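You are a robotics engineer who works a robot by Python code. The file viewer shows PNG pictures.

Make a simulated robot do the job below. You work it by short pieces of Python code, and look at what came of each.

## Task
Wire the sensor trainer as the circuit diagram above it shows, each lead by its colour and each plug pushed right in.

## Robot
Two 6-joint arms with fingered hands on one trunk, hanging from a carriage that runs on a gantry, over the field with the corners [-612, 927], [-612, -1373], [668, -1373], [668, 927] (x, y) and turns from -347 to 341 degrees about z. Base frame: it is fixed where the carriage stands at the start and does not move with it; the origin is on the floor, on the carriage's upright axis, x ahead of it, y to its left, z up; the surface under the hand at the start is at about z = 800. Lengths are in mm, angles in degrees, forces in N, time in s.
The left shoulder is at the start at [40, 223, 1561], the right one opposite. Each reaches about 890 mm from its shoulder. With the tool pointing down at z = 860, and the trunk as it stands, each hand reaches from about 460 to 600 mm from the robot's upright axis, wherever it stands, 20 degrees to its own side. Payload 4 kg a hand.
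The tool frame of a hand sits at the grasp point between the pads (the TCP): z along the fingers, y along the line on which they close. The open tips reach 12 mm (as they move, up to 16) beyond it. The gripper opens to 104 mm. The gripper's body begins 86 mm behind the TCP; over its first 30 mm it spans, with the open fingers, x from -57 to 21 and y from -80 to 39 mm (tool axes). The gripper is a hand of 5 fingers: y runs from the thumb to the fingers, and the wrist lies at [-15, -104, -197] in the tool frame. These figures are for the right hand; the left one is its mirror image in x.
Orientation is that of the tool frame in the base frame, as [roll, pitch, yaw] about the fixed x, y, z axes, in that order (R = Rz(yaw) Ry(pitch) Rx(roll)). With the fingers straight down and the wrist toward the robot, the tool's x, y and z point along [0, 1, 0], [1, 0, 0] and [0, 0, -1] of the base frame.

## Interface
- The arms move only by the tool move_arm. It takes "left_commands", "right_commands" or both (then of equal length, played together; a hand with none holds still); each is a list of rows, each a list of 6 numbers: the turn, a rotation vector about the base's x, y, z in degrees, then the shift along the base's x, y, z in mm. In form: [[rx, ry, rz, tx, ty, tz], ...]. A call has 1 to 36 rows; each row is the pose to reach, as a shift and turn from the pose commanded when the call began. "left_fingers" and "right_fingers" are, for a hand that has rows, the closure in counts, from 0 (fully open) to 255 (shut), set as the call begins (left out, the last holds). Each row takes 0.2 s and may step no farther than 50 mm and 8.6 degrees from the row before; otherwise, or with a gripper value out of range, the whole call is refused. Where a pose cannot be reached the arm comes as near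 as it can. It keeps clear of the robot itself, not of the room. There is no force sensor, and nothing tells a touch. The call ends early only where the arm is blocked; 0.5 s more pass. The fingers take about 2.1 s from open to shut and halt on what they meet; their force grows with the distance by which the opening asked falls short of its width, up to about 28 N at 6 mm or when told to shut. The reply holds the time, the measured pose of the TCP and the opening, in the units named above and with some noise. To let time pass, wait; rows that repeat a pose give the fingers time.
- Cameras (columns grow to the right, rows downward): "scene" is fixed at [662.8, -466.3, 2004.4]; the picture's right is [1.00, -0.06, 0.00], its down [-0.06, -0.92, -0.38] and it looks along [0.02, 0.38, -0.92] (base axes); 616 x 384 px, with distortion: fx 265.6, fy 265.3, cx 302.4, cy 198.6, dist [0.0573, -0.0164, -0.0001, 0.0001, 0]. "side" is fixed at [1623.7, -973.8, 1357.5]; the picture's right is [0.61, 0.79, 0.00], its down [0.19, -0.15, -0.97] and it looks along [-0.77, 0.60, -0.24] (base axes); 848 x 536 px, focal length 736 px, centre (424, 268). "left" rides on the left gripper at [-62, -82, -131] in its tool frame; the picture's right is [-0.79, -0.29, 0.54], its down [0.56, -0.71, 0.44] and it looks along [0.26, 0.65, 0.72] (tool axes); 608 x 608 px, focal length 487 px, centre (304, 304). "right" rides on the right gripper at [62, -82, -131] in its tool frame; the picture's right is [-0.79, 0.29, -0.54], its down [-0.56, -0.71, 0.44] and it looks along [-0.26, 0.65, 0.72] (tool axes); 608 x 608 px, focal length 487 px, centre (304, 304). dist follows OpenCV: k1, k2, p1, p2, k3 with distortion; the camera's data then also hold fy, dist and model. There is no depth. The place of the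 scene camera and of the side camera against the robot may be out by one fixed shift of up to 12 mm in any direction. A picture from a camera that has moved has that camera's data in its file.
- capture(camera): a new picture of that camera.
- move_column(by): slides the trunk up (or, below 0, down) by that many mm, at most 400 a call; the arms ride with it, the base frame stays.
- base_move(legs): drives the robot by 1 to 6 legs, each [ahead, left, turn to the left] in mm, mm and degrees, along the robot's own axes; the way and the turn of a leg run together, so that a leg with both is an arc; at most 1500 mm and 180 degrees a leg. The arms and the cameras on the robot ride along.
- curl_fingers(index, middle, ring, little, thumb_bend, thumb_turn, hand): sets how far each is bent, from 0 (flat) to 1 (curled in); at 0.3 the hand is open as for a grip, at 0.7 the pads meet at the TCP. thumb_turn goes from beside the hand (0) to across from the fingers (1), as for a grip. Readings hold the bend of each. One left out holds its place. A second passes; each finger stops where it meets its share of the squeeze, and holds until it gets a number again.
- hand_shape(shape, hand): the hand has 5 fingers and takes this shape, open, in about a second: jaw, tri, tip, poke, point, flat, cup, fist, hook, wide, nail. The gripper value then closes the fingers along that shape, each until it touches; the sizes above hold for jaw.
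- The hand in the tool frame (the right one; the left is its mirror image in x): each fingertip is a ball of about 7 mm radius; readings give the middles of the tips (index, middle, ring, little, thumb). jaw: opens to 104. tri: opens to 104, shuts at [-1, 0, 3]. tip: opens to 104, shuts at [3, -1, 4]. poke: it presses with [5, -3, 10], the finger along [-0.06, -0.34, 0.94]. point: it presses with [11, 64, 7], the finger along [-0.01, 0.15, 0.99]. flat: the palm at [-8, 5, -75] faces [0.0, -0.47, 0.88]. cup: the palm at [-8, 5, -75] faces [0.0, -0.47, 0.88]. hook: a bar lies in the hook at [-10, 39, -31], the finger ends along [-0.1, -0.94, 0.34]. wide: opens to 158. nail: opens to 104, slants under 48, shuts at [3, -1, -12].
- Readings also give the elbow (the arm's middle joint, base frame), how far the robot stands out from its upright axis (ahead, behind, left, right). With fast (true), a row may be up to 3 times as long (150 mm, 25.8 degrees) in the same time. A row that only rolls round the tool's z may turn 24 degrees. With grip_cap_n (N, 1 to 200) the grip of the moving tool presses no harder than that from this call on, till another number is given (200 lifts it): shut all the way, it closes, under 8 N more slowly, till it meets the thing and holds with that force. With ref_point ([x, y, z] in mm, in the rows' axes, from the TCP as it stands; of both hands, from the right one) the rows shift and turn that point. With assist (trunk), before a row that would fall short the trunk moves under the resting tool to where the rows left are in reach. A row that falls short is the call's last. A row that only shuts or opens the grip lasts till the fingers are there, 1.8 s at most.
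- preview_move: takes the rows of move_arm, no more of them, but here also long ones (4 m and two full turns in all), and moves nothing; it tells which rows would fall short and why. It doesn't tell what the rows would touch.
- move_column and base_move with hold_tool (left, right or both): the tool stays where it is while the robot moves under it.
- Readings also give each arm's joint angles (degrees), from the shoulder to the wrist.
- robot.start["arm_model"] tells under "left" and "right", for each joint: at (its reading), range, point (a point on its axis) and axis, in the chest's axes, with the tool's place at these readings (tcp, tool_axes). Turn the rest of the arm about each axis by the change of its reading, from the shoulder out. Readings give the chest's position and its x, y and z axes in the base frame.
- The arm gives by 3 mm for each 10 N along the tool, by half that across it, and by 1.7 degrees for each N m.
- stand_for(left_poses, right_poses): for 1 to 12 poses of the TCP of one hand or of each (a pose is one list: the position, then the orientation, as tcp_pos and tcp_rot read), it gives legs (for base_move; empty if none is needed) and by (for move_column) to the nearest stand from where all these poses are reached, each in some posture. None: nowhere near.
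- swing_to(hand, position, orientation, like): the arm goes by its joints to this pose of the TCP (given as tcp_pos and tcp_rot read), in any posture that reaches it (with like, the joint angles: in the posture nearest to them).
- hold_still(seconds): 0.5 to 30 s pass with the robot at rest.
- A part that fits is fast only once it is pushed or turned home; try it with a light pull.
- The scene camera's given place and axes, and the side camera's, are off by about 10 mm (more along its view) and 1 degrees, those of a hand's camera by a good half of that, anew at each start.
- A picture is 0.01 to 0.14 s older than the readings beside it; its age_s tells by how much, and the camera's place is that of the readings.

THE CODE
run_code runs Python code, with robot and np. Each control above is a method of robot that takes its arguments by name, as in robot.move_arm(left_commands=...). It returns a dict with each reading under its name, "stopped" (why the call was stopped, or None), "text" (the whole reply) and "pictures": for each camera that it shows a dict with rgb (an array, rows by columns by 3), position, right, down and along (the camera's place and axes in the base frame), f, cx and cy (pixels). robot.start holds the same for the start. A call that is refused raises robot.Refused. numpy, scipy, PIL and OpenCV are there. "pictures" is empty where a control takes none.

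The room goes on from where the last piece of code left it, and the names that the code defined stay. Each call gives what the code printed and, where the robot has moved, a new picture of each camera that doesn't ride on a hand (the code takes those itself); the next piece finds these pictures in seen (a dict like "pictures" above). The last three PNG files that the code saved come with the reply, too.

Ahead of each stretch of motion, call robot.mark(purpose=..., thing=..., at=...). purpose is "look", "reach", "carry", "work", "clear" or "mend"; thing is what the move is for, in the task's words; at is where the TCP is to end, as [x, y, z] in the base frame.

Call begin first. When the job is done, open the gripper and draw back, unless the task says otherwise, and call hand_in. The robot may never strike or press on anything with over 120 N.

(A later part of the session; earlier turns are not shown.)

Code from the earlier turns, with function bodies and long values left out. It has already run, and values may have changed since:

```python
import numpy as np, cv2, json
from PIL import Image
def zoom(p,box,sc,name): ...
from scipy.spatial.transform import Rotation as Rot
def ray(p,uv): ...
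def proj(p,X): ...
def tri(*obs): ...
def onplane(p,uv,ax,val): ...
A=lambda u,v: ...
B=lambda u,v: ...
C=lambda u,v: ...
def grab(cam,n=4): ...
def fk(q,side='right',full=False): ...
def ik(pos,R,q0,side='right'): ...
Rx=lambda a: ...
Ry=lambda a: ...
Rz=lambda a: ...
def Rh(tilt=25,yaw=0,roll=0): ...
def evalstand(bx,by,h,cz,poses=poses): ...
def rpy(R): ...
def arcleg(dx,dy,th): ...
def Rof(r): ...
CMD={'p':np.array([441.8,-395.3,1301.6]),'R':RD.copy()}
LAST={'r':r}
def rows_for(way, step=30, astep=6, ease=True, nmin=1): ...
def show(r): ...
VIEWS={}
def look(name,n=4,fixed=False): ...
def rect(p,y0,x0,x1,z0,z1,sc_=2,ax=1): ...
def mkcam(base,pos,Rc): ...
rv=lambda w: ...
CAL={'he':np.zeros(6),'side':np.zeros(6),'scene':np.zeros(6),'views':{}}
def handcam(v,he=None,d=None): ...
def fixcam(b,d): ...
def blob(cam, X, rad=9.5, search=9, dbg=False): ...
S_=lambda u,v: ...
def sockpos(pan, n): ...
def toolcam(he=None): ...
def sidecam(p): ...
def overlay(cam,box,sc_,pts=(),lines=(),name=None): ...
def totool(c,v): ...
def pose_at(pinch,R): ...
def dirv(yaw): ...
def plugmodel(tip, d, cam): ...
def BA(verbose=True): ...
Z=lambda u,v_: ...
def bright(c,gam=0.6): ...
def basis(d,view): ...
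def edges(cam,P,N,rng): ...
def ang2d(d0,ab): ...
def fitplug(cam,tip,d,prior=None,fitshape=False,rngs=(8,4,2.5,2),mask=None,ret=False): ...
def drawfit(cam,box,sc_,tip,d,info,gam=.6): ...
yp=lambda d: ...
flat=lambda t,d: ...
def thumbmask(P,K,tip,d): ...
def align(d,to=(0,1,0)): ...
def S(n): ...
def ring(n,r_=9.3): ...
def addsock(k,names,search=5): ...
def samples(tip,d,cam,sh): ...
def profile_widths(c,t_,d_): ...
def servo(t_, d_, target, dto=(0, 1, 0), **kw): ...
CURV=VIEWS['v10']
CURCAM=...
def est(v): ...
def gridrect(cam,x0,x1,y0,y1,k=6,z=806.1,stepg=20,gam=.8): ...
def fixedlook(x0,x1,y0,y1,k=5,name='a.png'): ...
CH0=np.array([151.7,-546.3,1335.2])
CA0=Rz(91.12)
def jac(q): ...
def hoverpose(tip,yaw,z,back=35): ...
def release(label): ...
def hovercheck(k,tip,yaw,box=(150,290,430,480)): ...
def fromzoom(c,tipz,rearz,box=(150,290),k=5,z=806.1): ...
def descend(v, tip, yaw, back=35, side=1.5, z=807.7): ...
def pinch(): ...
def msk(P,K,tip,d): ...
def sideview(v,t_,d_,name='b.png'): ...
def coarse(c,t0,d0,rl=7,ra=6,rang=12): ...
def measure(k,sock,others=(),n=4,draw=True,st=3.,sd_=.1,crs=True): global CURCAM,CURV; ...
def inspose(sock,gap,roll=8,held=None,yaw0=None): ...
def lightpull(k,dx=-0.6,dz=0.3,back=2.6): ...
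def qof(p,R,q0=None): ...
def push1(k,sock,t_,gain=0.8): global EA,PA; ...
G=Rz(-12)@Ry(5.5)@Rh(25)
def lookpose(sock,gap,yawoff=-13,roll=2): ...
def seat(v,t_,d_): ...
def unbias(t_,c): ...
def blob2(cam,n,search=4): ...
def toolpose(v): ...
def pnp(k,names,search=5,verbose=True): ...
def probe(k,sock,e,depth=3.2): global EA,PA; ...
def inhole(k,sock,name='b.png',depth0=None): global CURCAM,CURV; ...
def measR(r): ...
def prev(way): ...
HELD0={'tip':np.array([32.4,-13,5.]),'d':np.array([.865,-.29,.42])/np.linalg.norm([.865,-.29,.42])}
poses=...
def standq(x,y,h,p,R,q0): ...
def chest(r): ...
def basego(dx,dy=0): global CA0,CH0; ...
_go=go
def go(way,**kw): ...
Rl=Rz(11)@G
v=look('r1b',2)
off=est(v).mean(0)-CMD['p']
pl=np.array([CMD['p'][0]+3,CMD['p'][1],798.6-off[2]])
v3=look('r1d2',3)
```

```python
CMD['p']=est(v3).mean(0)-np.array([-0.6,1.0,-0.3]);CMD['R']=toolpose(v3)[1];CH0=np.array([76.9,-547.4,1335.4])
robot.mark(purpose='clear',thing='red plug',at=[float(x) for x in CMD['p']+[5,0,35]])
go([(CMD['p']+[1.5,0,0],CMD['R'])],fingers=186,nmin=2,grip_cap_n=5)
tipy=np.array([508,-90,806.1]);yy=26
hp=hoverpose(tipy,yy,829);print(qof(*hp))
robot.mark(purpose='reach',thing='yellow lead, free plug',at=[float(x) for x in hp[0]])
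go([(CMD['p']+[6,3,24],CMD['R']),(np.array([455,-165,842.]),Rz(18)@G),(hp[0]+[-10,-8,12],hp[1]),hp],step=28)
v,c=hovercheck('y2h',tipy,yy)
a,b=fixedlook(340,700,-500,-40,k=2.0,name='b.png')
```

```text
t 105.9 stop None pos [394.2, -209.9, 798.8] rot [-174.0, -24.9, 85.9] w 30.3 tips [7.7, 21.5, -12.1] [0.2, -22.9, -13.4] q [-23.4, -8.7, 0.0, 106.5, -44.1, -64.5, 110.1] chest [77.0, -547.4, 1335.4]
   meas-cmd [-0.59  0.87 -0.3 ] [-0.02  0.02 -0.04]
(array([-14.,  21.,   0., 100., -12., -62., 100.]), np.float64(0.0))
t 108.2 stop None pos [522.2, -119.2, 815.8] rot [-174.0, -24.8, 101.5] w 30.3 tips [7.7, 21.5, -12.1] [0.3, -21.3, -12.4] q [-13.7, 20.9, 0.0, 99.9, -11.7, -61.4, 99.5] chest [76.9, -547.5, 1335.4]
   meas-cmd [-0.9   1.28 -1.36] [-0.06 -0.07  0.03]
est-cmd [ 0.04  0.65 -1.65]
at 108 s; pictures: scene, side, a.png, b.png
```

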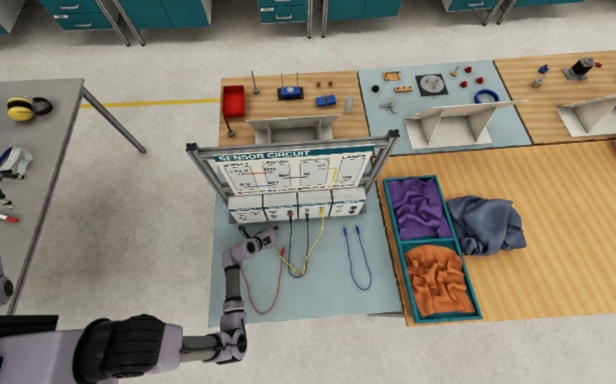

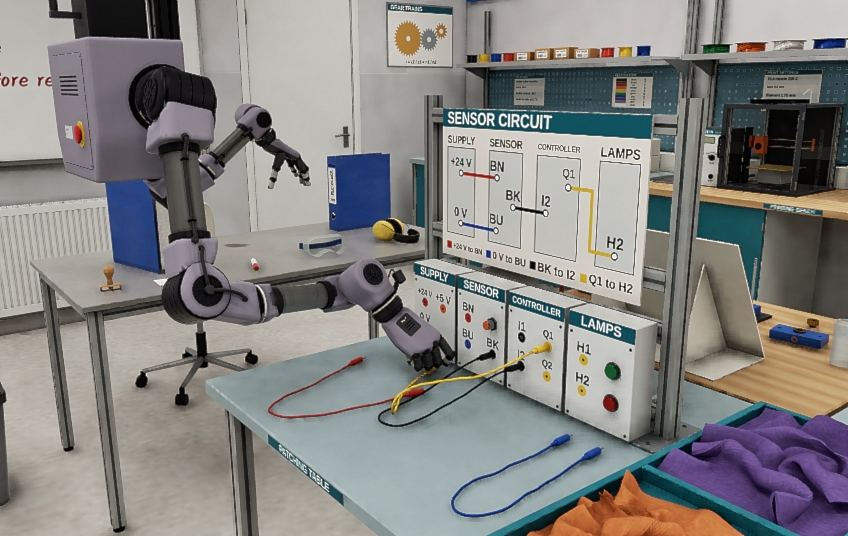

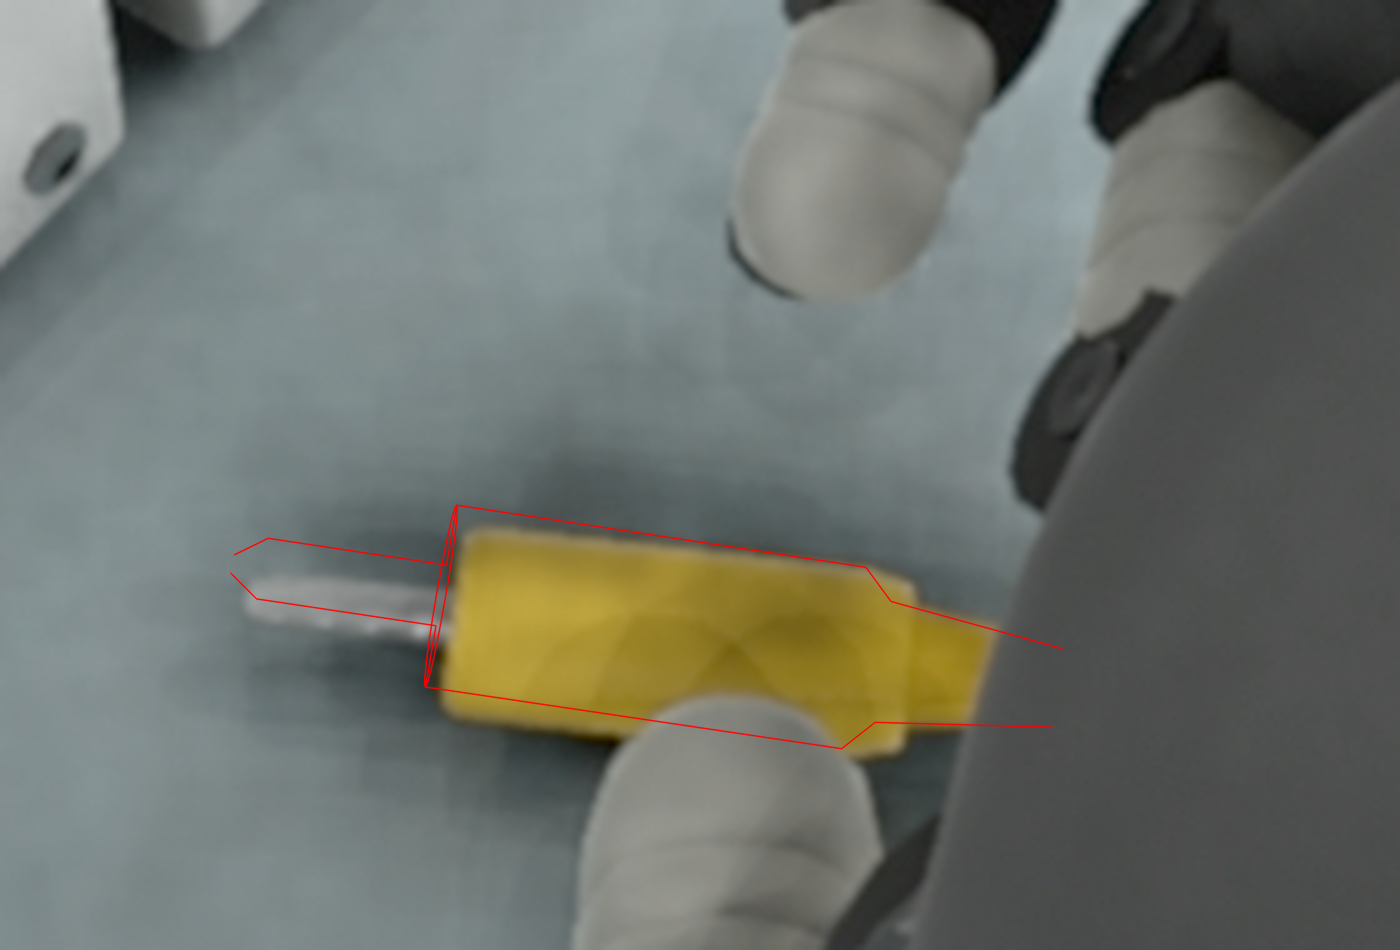

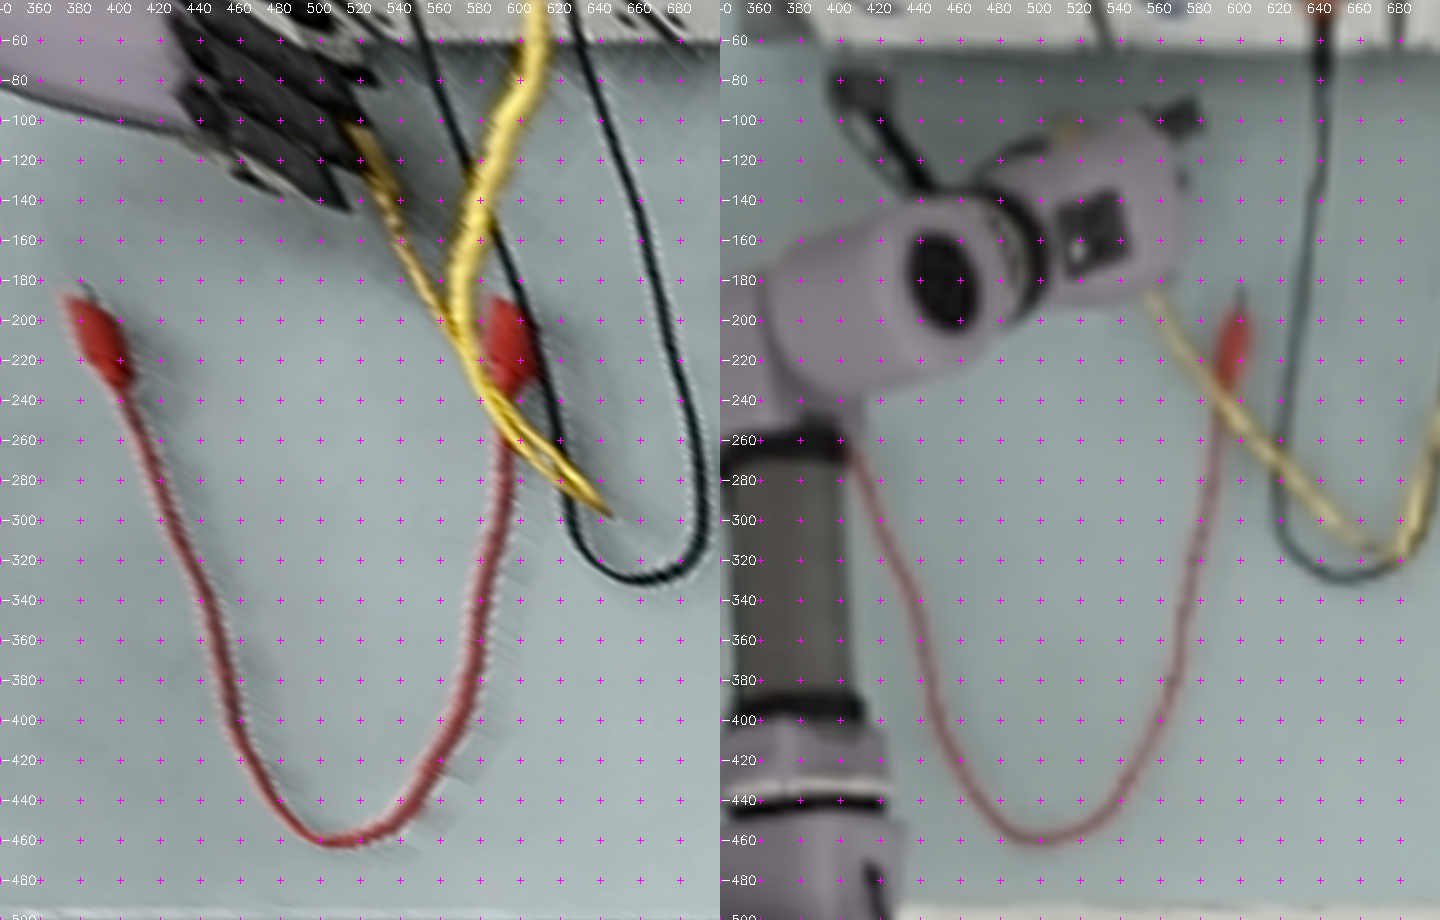

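```python
tipy,yy=fromzoom(c,(245,598),(908,665))
robot.mark(purpose='reach',thing='yellow lead, free plug',at=[float(x) for x in CMD['p']+[0,0,-21]])
descend(v,tipy,yy)
pinch()
v2=look('y2g',3);zoom(bright(v2),(150,290,430,480),5,'b.png')
robot.mark(purpose='carry',thing='yellow lead, plug to H2',at=[float(x) for x in inspose('H2',10,8,HELD0)[0]])
go([(CMD['p']+[0,-2,10],CMD['R']),(CMD['p']+[3,-12,32],CMD['R'])],step=11,ease=False,grip_cap_n=14)
HELD=dict(HELD0)
t_,d_=measure('y2l',None);seat(CURV,t_,d_)
```

```text
tip [506.61 -92.16 806.1 ] yaw 28.87 len 44.42164024623283
t 109.2 stop None pos [524.1, -120.5, 796.5] rot [-174.0, -24.8, 104.6] w 30.4 tips [7.7, 21.5, -12.1] [0.3, -21.3, -12.4] q [-13.9, 20.8, 0.0, 96.2, -11.2, -56.0, 97.5] chest [77.1, -547.3, 1335.4]
   meas-cmd [-0.08  0.8   0.18] [-0.06 -0.08  0.26]
t 110.9 stop None pos [524.0, -120.7, 796.5] rot [-174.0, -24.8, 104.6] w 7.1 tips [6.3, 8.0, -12.3] [-0.2, -15.3, -13.2] q [-13.9, 20.8, 0.0, 96.2, -11.2, -56.1, 97.5] chest [77.0, -547.4, 1335.4]
   meas-cmd [-0.18  0.6   0.18] [-0.06 -0.08  0.26]
t 112.2 stop None pos [526.8, -132.9, 826.5] rot [-174.1, -24.8, 104.6] w 5.7 tips [7.3, 7.1, -11.9] [0.6, -14.5, -12.6] q [-17.2, 24.4, 0.0, 104.0, -8.5, -61.0, 98.8] chest [77.0, -547.4, 1335.4]
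   meas-cmd [-0.38  0.4  -1.82] [-0.04 -0.16  0.22]
plug [ 506.23 -105.93  834.64] (34.52, 0.03) sg [0.17 0.11 0.43 0.44 0.93] tool {'tip': array([ 31.32, -12.14,   7.27]), 'd': array([ 0.85, -0.3 ,  0.43])} prior [ 505.64 -106.09  837.23] (33.84, 0.7)
pinch is 34.2 behind tip; axis relative to tip centres [ 1.12  0.77 -5.33]
at 112 s; pictures: scene, side, b.png, a.png
```

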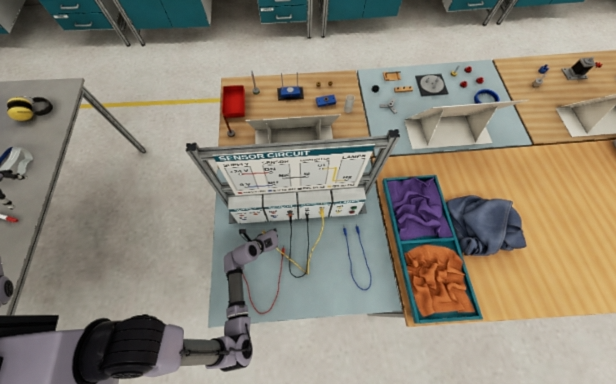

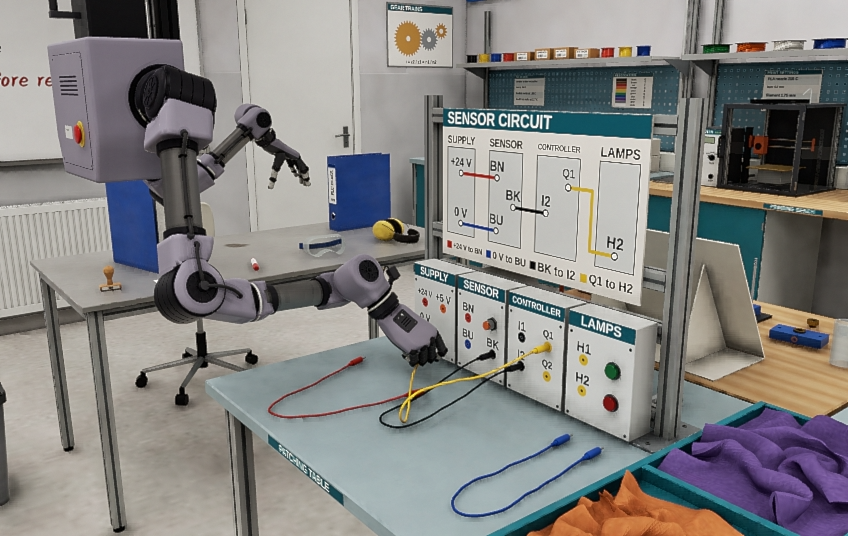

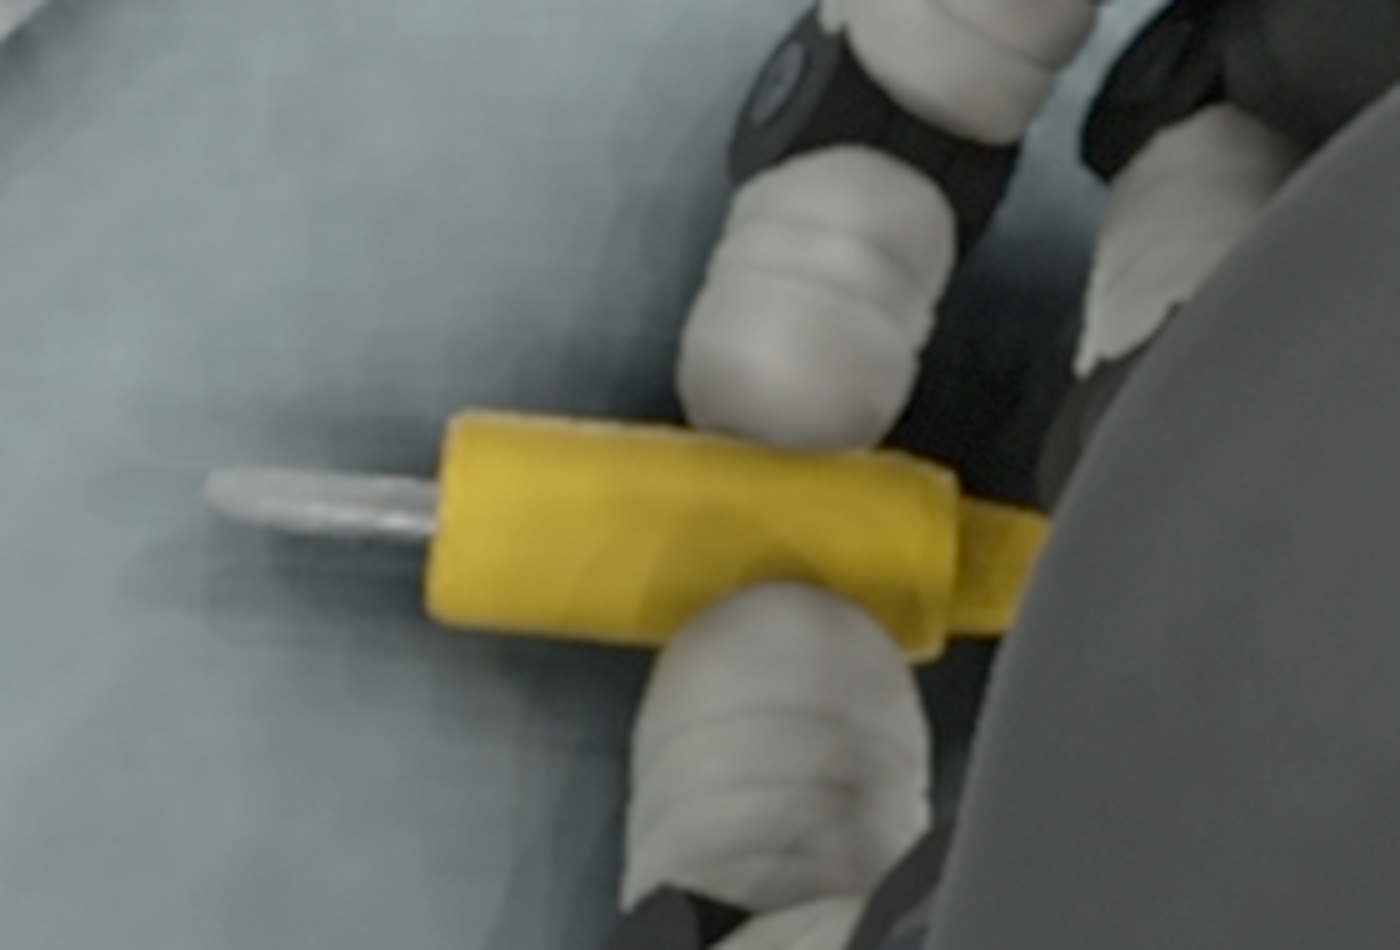

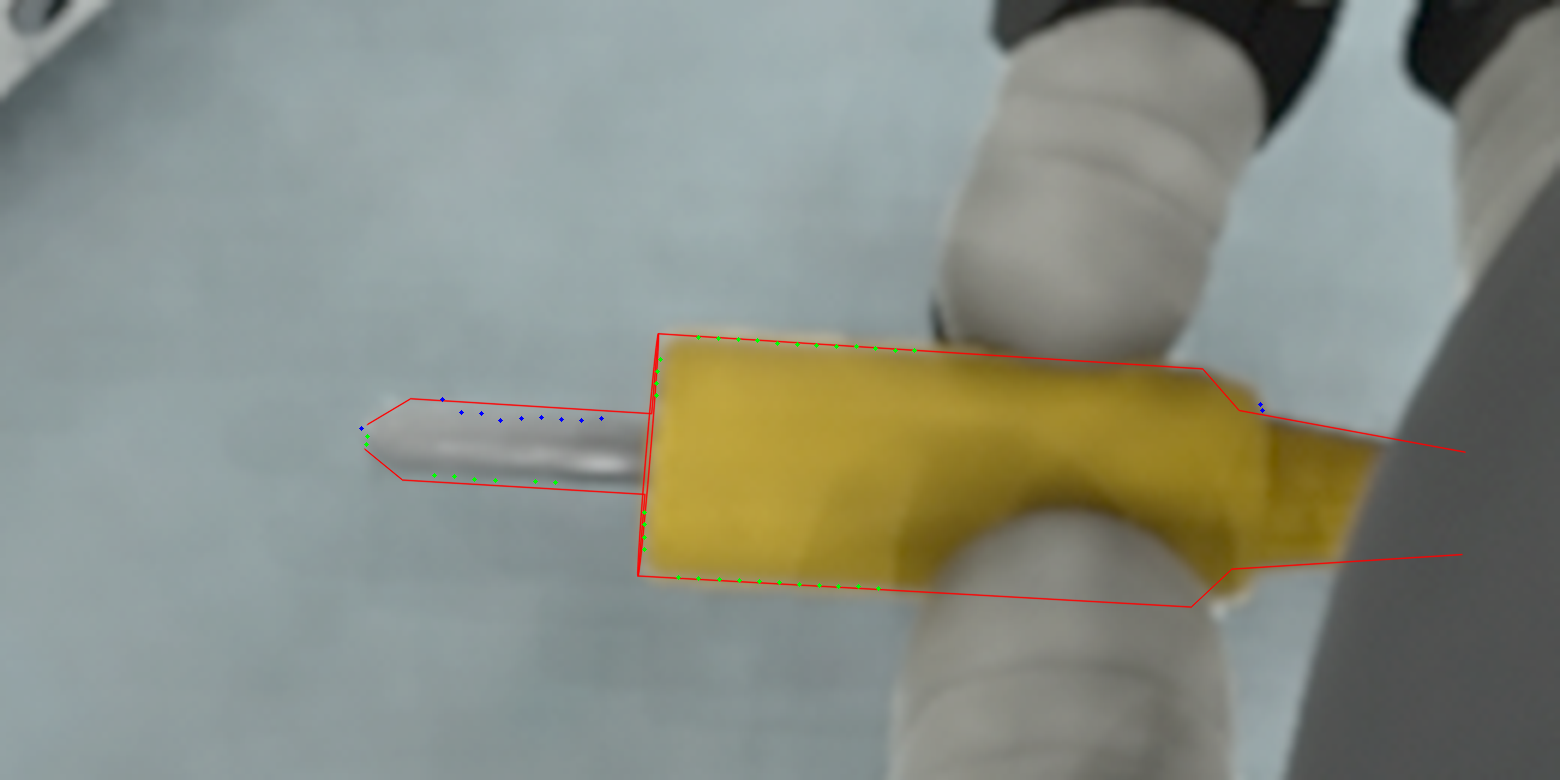

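```python
HELD={'tip':np.array([31.9,-12.6,5.8]),'d':CURV['held']['d']}
Rc_=Ry(4)@Rz(2)@G
robot.mark(purpose='carry',thing='yellow lead, plug to H2',at=[float(x) for x in inspose('H2',10,8)[0]])
go([pose_at([545,-160,895],Ry(2)@Rz(15)@G),pose_at([610,-178,945],Rc_)],step=34)
basego(130)
v=look('y2c',2);print(est(v).mean(0)-CMD['p'])
zoom(bright(v),(100,270,430,520),3,'b.png')
lp=lookpose('H2',15,-15,8);print(qof(*lp))
go([pose_at([810,-178,950],Ry(6)@Rz(-8)@G),(lp[0]+[4,-42,45],lp[1]),(lp[0]+[2,-22,6],lp[1]),lp],step=28)
t_,d_=measure('y2m','H2',['Q2']);seat(CURV,t_,d_);cs,o=sideview(CURV,unbias(t_,CURCAM),d_,'c.png')
```

```text
t 114.1 stop None pos [610.2, -176.6, 930.7] rot [-169.5, -24.2, 75.7] w 5.6 tips [6.2, 5.8, -11.9] [0.6, -14.5, -12.6] q [-31.4, 60.2, 0.0, 120.9, 13.8, -81.0, 145.3] chest [77.1, -547.4, 1335.3]
   meas-cmd [ 1.39 -0.02 -1.51] [0.28 0.08 0.09]
base 206.8 -545.9 91.3
t 115.8 stop None pos [740.6, -175.7, 931.4] rot [-169.7, -24.0, 76.2] w 5.6 tips [6.2, 5.8, -11.9] [0.6, -14.5, -12.6] q [-31.1, 59.8, 0.0, 120.8, 13.6, -81.2, 144.8] chest [209.3, -546.4, 1334.8]
   meas-cmd [ 5.28 -1.77 -0.81] [ 0.04 -0.05  0.31]
[ 5.7  -1.26 -1.29]
(array([  3.,  40.,   0.,  78.,   8., -80., 131.]), np.float64(0.0))
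t 116.6 stop None pos [766.5, -175.4, 932.1] rot [-168.8, -23.6, 72.1] w 5.6 tips [6.2, 5.8, -11.9] [0.6, -14.5, -12.6] q [-38.8, 73.7, 0.0, 118.9, 21.2, -74.3, 158.8] chest [209.1, -546.5, 1335.0]
   meas-cmd [-88.59 -64.85  79.45] [ 0.25 -3.23 19.2 ]
!!! right hand out of reach, approached as far as the arm can: row 2 (row 2: the arm can't take that pose from this posture; short by 7.0 mm and 1.0 degrees)
Traceback (most recent call last):
  File "code86", line 9, in <module>
    go([pose_at([810,-178,950],Ry(6)@Rz(-8)@G),(lp[0]+[4,-42,45],lp[1]),(lp[0]+[2,-22,6],lp[1]),lp],step=28)
    ~~^^^^^^^^^^^^^^^^^^^^^^^^^^^^^^^^^^^^^^^^^^^^^^^^^^^^^^^^^^^^^^^^^^^^^^^^^^^^^^^^^^^^^^^^^^^^^^^^^^^^^^
  File "code83", line 15, in go
    if 'short' in l or 'out of reach' in l or 'blocked' in l: print('!!!',l);raise RuntimeError('move fell short')
                                                                             ^^^^^^^^^^^^^^^^^^^^^^^^^^^^^^^^^^^^^
RuntimeError: move fell short
at 117 s; pictures: scene, side, b.png
```

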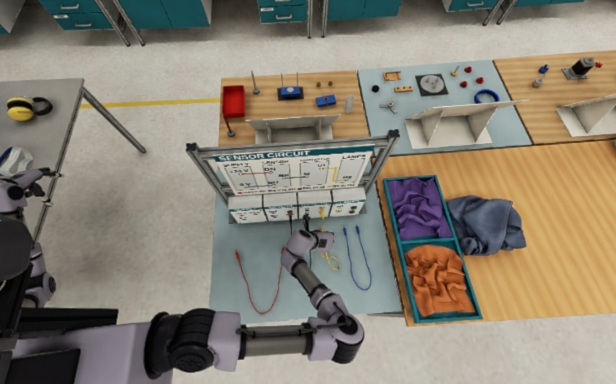

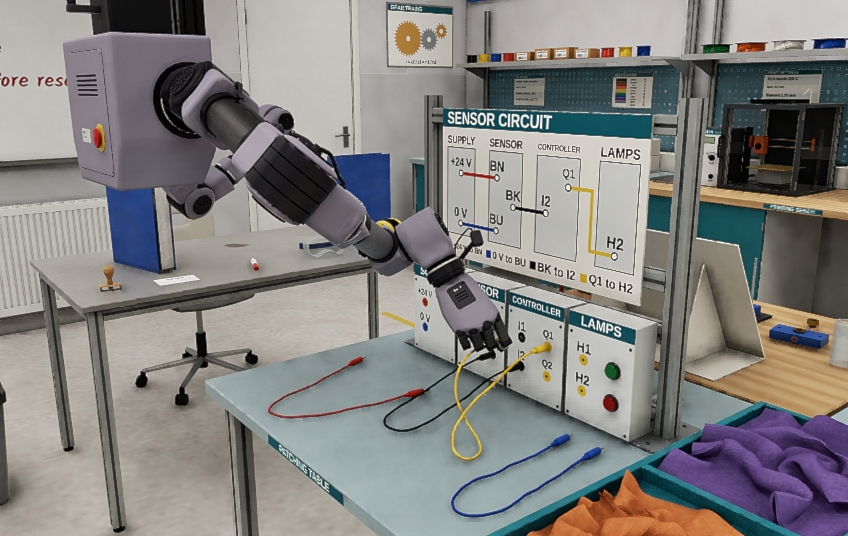

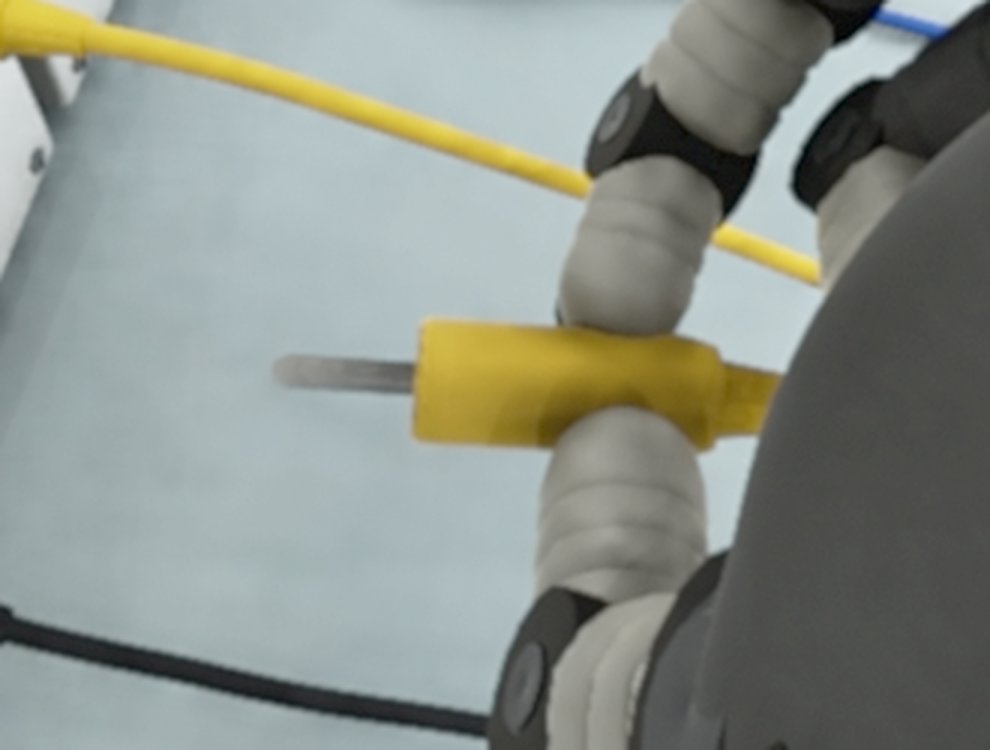

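```python
def resync(off=(0.,0.,-1.2)):
    global CH0
    v=look('sync',1);p,R=toolpose(v);CMD['p']=p-np.array(off);CMD['R']=R;CH0=np.array(v['read']['chest position'])
resync()
def check(way,**kw):
    rows=rows_for(way,kw.get('step',30),kw.get('astep',6),kw.get('ease',True),1);q=np.array(LAST['r']['right_joint angles']);out=[]
    for r in rows:
        p=CMD['p']+r[3:];R=Rot.from_rotvec(r[:3],degrees=True).as_matrix()@CMD['R']
        q,e=ik(CA0.T@(p-CH0),CA0.T@R,q);out.append(np.r_[p.round(0),q.round(0),round(e,1)])
    np.set_printoptions(linewidth=160);print(np.array(out));print(robot.preview_move(right_commands=rows)['text'].split('\n')[0])
lp=lookpose('H2',15,-15,8)
way=[pose_at([812,-160,943],Ry(6)@Rz(-2)@G),(lp[0]+[6,-34,48],Rz(10)@lp[1]),(lp[0]+[3,-18,8],Rz(3)@lp[1]),lp]
check(way,step=28)
```

```text
[[ 779.  -171.   932.   -40.    77.     0.   117.    24.   -72.   160.     2.4]
 [ 798.  -163.   931.   -39.    78.     0.   113.    26.   -68.   159.     2.2]
 [ 820.  -156.   925.   -31.    70.     0.   108.    27.   -70.   149.     0. ]
 [ 842.  -150.   912.   -21.    62.     0.   101.    25.   -74.   140.     0. ]
 [ 861.  -143.   897.   -14.    56.     0.    94.    23.   -76.   135.     0. ]
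 [ 859.  -134.   874.    -6.    48.     0.    88.    16.   -78.   132.     0. ]
 [ 857.  -124.   858.    -1.    42.     0.    82.    11.   -79.   131.     0. ]
 [ 855.  -111.   853.     3.    39.     0.    78.     8.   -80.   131.     0. ]]
every row is in reach
at 117 s; pictures: scene, side
```

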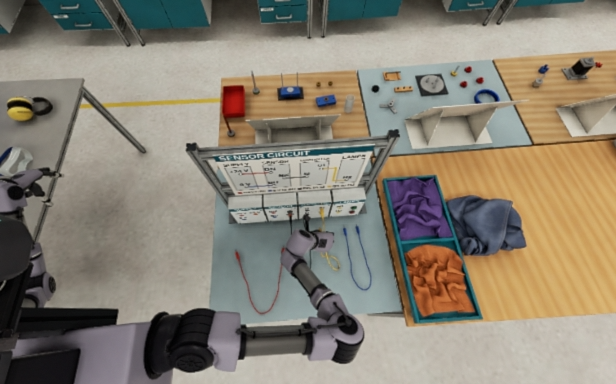

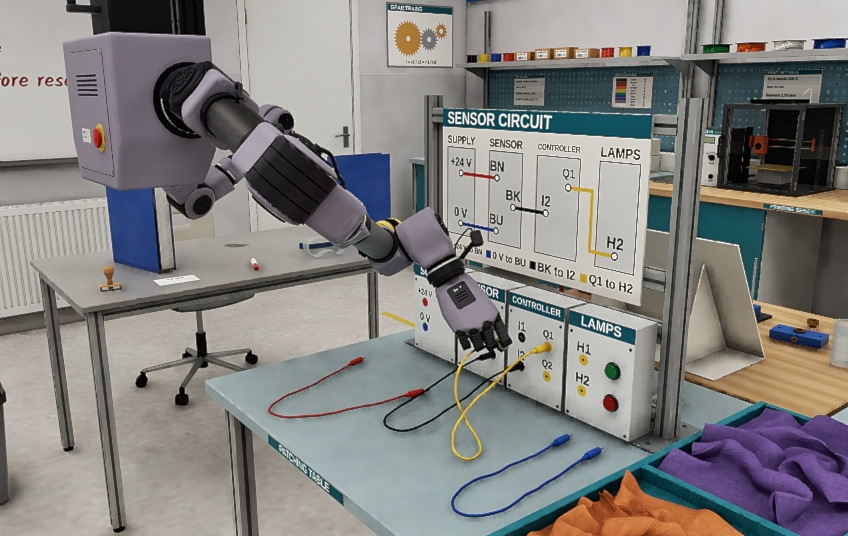

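```python
way=[pose_at([800,-150,943],Ry(5)@Rz(-2)@G),(lp[0]+[-8,-26,58],Rz(10)@lp[1]),(lp[0]+[3,-16,12],Rz(3)@lp[1]),lp]
check(way,step=26)
robot.mark(purpose='carry',thing='yellow lead, plug to H2',at=[float(x) for x in lp[0]])
go(way,step=26)
t_,d_=measure('y2m','H2',['Q2']);seat(CURV,t_,d_);cs,o=sideview(CURV,unbias(t_,CURCAM),d_,'c.png')
Image.fromarray(CURV['rgb']).resize((1000,1000),Image.LANCZOS).save('b.png')
```

```text
[[ 776. -167.  932.  -35.   71.    0.  117.   22.  -75.  155.    0.]
 [ 791. -155.  931.  -28.   65.    0.  112.   21.  -77.  146.    0.]
 [ 811. -145.  925.  -22.   61.    0.  107.   22.  -78.  140.    0.]
 [ 834. -140.  916.  -16.   58.    0.  101.   23.  -79.  137.    0.]
 [ 850. -134.  900.  -10.   52.    0.   94.   20.  -80.  134.    0.]
 [ 855. -129.  877.   -5.   47.    0.   88.   15.  -80.  132.    0.]
 [ 857. -122.  861.   -1.   42.    0.   82.   11.  -80.  131.    0.]
 [ 855. -111.  853.    3.   39.    0.   78.    8.  -80.  131.    0.]]
every row is in reach
t 118.7 stop None pos [854.7, -109.8, 852.4] rot [-166.1, -21.7, 52.3] w 5.0 tips [6.2, 5.8, -11.9] [0.6, -14.5, -12.6] q [4.2, 38.6, 0.0, 77.2, 7.3, -79.8, 129.9] chest [209.4, -546.4, 1335.1]
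   meas-cmd [-0.39  0.75 -0.25] [-0.27 -0.08  0.45]
pnp [ 0.08  0.52  0.08 -0.    0.    0.  ] {'H2': [-0.05, -0.0]}
plug [862.51 -77.24 861.04] (-15.51, -2.21) sg [0.13 0.07 0.42 0.28 0.62] tool {'tip': array([ 31.47, -12.22,   5.87]), 'd': array([ 0.84, -0.28,  0.46])} prior [862.44 -76.76 861.35] (-14.64, -0.21)
tip-socket [ -0.19 -14.33  -0.13]
pinch is 34.2 behind tip; axis relative to tip centres [ 0.93 -0.37 -2.87]
at 119 s; pictures: scene, side, a.png, c.png, b.png
```

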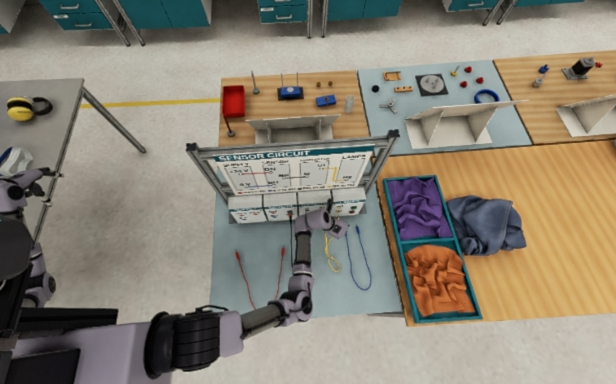

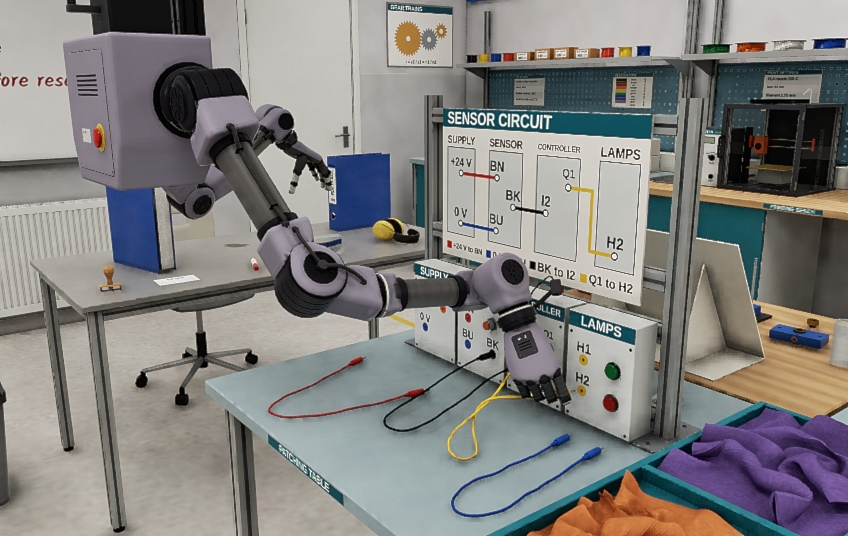

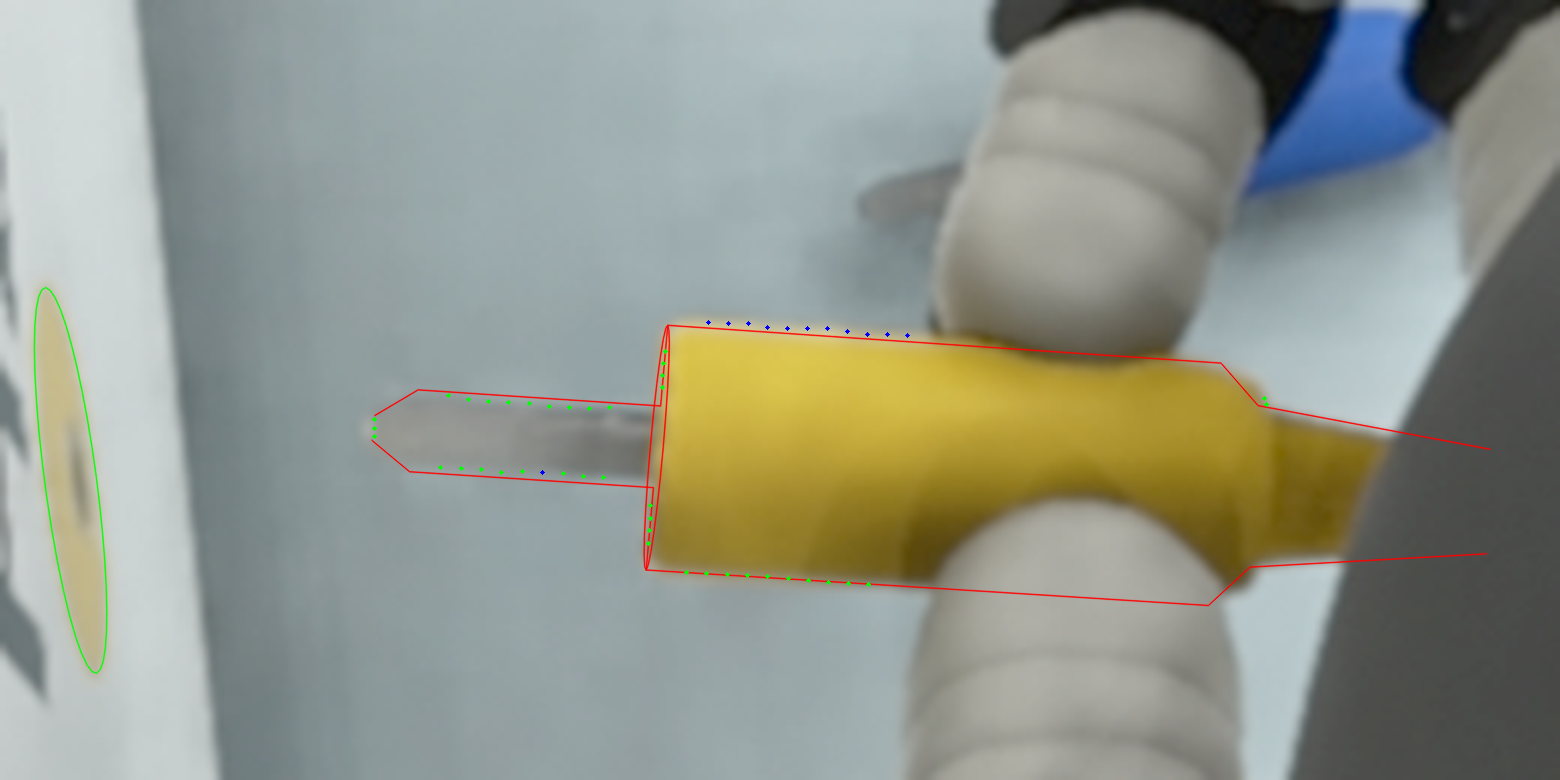

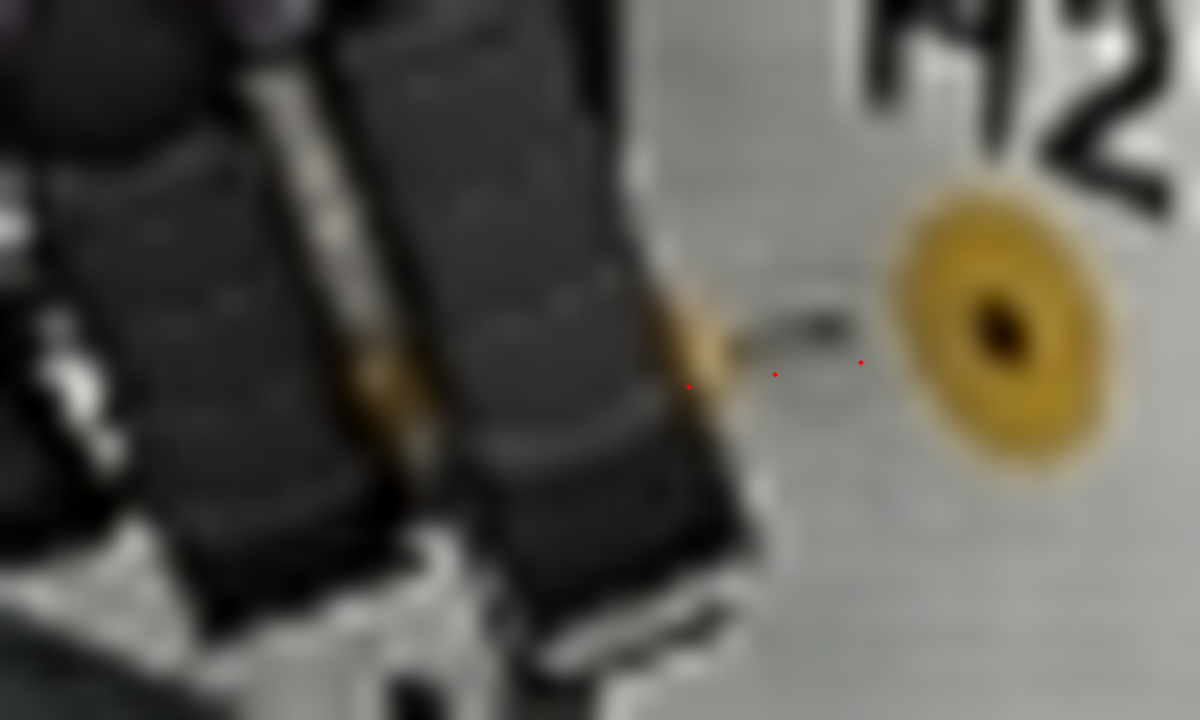

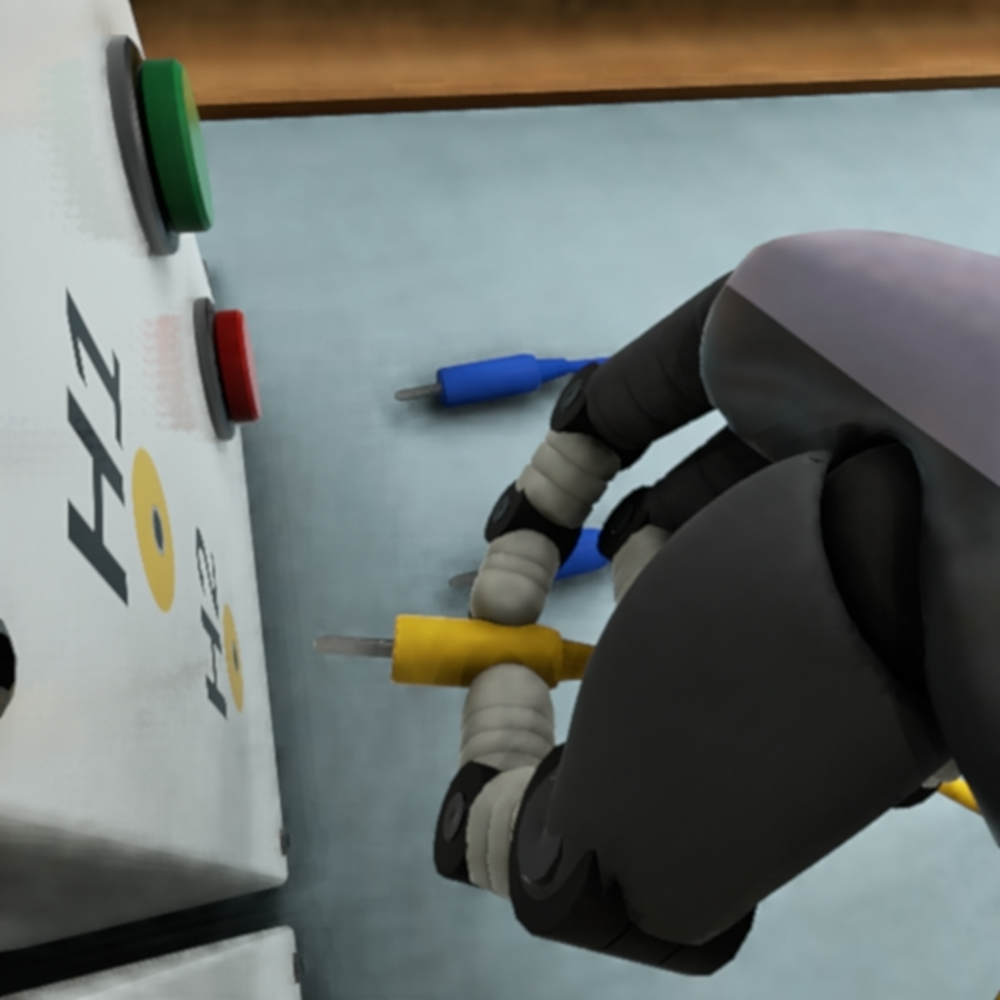

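```python
sd=grab('side',10);cs=sidecam(sd)
print('socket proj',proj(cs,S('H2')),'zoomed',(proj(cs,S('H2'))-o)*24)
tu=unbias(t_,CURCAM)
print('pin pts',proj(cs,np.array([tu,tu-3*d_,tu-7*d_,tu-14*d_])))
g=sd['rgb'].astype(float)
np.set_printoptions(linewidth=200)
u0,v0=int(o[0]+26),int(o[1]+9)
print(u0,v0);print(g[v0:v0+12,u0:u0+21].mean(2).round().astype(int))
yel=(g[...,0]+g[...,1])/2-g[...,2]
print(yel[v0-3:v0+13,u0:u0+21].round().astype(int))
print([k for k in VIEWS if 'side' in VIEWS[k]])
u=CURCAM['position']-tu;u/=np.linalg.norm(u);print('ray',u,'px per mm along ray',proj(cs,tu+u)-proj(cs,tu))
```

```text
socket proj [581.86 390.76] zoomed [1004.68  330.13]
pin pts [[575.87 392.11]
 [574.34 392.33]
 [572.3  392.61]
 [568.7  393.12]]
566 386
[[ 93 136 135 135 134 135 134 133 135 133 132 131 108  97  97  98 103 125 156 164 168]
 [ 65 143 140 136 138 141 133 131 131 129 134 125  98  94  98  99 100 105 129 158 164]
 [ 53 115 140 134 131 132 127 126 126 121 126 107  92  96 102 105 105 104 113 147 164]
 [ 44  73 132 134 135 131 128 130 130 129 131 105  91  95  85  61  95 110 108 127 166]
 [ 44  47 103 137 131 115  99  85  69 100 132 112  89  95  71  23  53 112 102 112 157]
 [ 44  40  84 139  98  92  97  97  93 109 131 126  94  98  88  33  41 107 103 111 151]
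 [ 46  40  66 127 115 113 116 122 127 128 129 130 105  96 100  89  81 102 102 115 154]
 [ 60  57  42  89 128 132 123 123 127 126 132 135 130 102  96 103 103 105 107 116 161]
 [ 55  46  28  70 136 140 132 128 127 132 138 141 144 120 101  99 100 102 107 123 163]
 [ 36  28  23  38 110 141 139 139 138 139 136 139 144 143 126 109 103 107 121 145 163]
 [ 26  26  26  28  85 146 145 140 138 140 139 142 143 145 144 138 136 135 152 158 160]
 [ 27  21  26  17  57 159 147 140 139 140 136 142 146 146 146 149 152 154 158 157 156]]
[[  4   4   4   4   4   5   4   4   6   4   4   4   6   8  10   8   8   4   2   2   3]
 [  3   4   4   6   4   4   4   6   4   4   4   6  13  21  26  26  20  12   5   3   3]
 [  4   4   4   4   4   5   4   4   4   4   6  14  30  47  58  58  47  30  14   6   4]
 [  4   4   4   4   4   4   4   4   4   4  10  26  50  75  87  88  77  57  32  14   6]
 [  2   5   5   4   4   4   4   4   4   4  14  37  67  90 100 100  96  80  54  26  10]
 [  4  10  13  10   6   4   4   4   4   6  18  46  76  92  94  92  96  94  74  42  16]
 [  7  18  26  22  12   6   4   4   4   7  19  48  76  86  78  72  82  94  87  58  24]
 [  7  24  39  39  22  10   6   5   6   7  17  42  70  78  66  34  68  91  94  66  31]
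 [  6  23  44  50  32  14   8   6   7   7  12  33  62  76  71  50  62  93  97  72  34]
 [  4  16  38  48  34  16   6   6   5   4   8  24  52  76  82  80  87 100  97  70  34]
 [  2   9  25  35  27  12   6   4   4   3   6  14  38  66  85  94 101 104  96  66  30]
 [  0   4  12  19  16   8   4   4   4   3   3   9  23  47  72  89  98  98  84  54  23]
 [  0   2   6   8   7   4   3   3   4   3   4   4  10  26  45  64  74  74  60  36  15]
 [  1   2   2   2   3   3   4   3   3   3   3   3   5  10  22  34  42  40  31  17   7]
 [  0   2   2   2   2   3   3   3   3   3   4   3   3   4   8  13  16  15  12   7   4]
 [  1   2   2   0   2   2   3   4   3   3   4   3   3   4   4   4   6   6   4   4   3]]
['v0', 'v1', 'v2', 'v3', 'v4', 'v5', 'v6', 'v8', 'v9', 'v10', 'v11', 'v12', 'v13', 'v14', 'v15', 'v16', 'v17', 'w1', 'w4', 'w5', 'w6', 'w10', 'x1', 'x3', 'x4', 'x5', 'x7', 'x9', 'x11', 'x12', 'x16', 'x21', 'r1h', 'y2h', 'y2l', 'y2m']
ray [-0.29 -0.03  0.96] px per mm along ray [-0.12 -0.58]
at 119 s; pictures: none, as the robot has not moved
```

```python
tiles=[];from PIL import ImageDraw
for k,v_ in VIEWS.items():
    if 'side' in v_ and 'plug' in v_:
        tt,dd=v_['plug'];c_=handcam(v_,d=CAL['views'].get(k));tt=unbias(tt,c_);cs_=sidecam(v_['side']);us=proj(cs_,tt).astype(int)
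        im=overlay(cs_,(us[0]-18,us[1]-10,us[0]+12,us[1]+10),14,[(np.array([tt,tt-7*dd,tt-14*dd]),(255,0,0))],[])
        im=Image.fromarray(im);ImageDraw.Draw(im).text((5,5),k+' %s'%np.round(tt,1),fill=(0,255,0));tiles.append(np.array(im));print(k,tt,yp(dd),v_['held'])
while len(tiles)%4: tiles.append(tiles[0]*0)
Image.fromarray(np.vstack([np.hstack(tiles[i:i+4]) for i in range(0,len(tiles),4)])).save('a.png')
vg=VIEWS['y2g'];cg=handcam(vg);pg,Rg=vg['tp']
for uv in [(191,387.4),(237,393.4),(341,402.5)]:
    X=onplane(cg,uv,2,806.1);print(X,Rg.T@(X-pg),np.linalg.norm(X-cg['position']))
print('now',np.linalg.norm(t_-CURCAM['position']),np.linalg.norm(t_-44*d_-CURCAM['position']))
```

```text
v11 [642.95 -66.88 862.44] (-0.39, 1.44) {'tip': array([ 31.05, -10.23,   3.42]), 'd': array([ 0.89, -0.22,  0.41])}
v12 [642.51 -59.29 861.67] (-0.24, -0.42) {'tip': array([30.1 , -9.85,  4.14]), 'd': array([ 0.87, -0.22,  0.44])}
v13 [642.39 -51.1  861.23] (1.63, 2.4) {'tip': array([ 32.85, -11.22,   5.15]), 'd': array([ 0.88, -0.26,  0.39])}
w4 [ 774.09 -173.79  839.63] (-15.81, 0.35) {'tip': array([ 32.26, -13.7 ,   4.75]), 'd': array([ 0.86, -0.3 ,  0.42])}
w5 [719.54 -73.17 861.89] (-0.82, -0.0) {'tip': array([ 32.43, -12.74,   5.24]), 'd': array([ 0.87, -0.28,  0.42])}
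w6 [718.41 -64.67 863.32] (-0.23, 0.82) {'tip': array([ 32.6 , -12.92,   4.83]), 'd': array([ 0.87, -0.28,  0.4 ])}
x3 [452.11 -96.04 845.07] (6.25, 0.11) {'tip': array([ 32.07, -12.88,   3.96]), 'd': array([ 0.86, -0.28,  0.42])}
x4 [787.51 -70.91 915.32] (-5.01, 0.3) {'tip': array([ 33.51, -10.45,   4.7 ]), 'd': array([ 0.89, -0.19,  0.41])}
x5 [781.17 -66.23 918.96] (-0.54, 1.35) {'tip': array([ 33.62, -10.25,   4.5 ]), 'd': array([ 0.9, -0.2,  0.4])}
x7 [783.07 -76.48 922.69] (-16.97, 21.23) {'tip': array([35.02, -8.52, -4.67]), 'd': array([ 0.98, -0.17,  0.06])}
x11 [785.14 -76.18 915.28] (-19.74, 2.01) {'tip': array([31.44, -7.95,  4.99]), 'd': array([ 0.91, -0.15,  0.39])}
x12 [783.71 -65.92 915.55] (-1.02, -0.25) {'tip': array([31.54, -7.48,  5.06]), 'd': array([ 0.91, -0.13,  0.39])}
y2l [ 505.86 -106.38  835.92] (34.52, 0.03) {'tip': array([ 31.32, -12.14,   7.27]), 'd': array([ 0.85, -0.3 ,  0.43])}
y2m [862.1  -77.29 862.38] (-15.51, -2.21) {'tip': array([ 31.47, -12.22,   5.87]), 'd': array([ 0.84, -0.28,  0.46])}
[504.22 -94.08 806.1 ] [ 32.6  -12.03   4.5 ] 149.27205997202998
[ 511.09 -105.81  806.1 ] [20.72 -8.93 -1.35] 147.967020605741
[ 528.1  -132.05  806.1 ] [ -6.21  -0.44 -14.78] 150.24936937725752
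now 150.58265032423662 150.61286357134242
at 119 s; pictures: a.png
```

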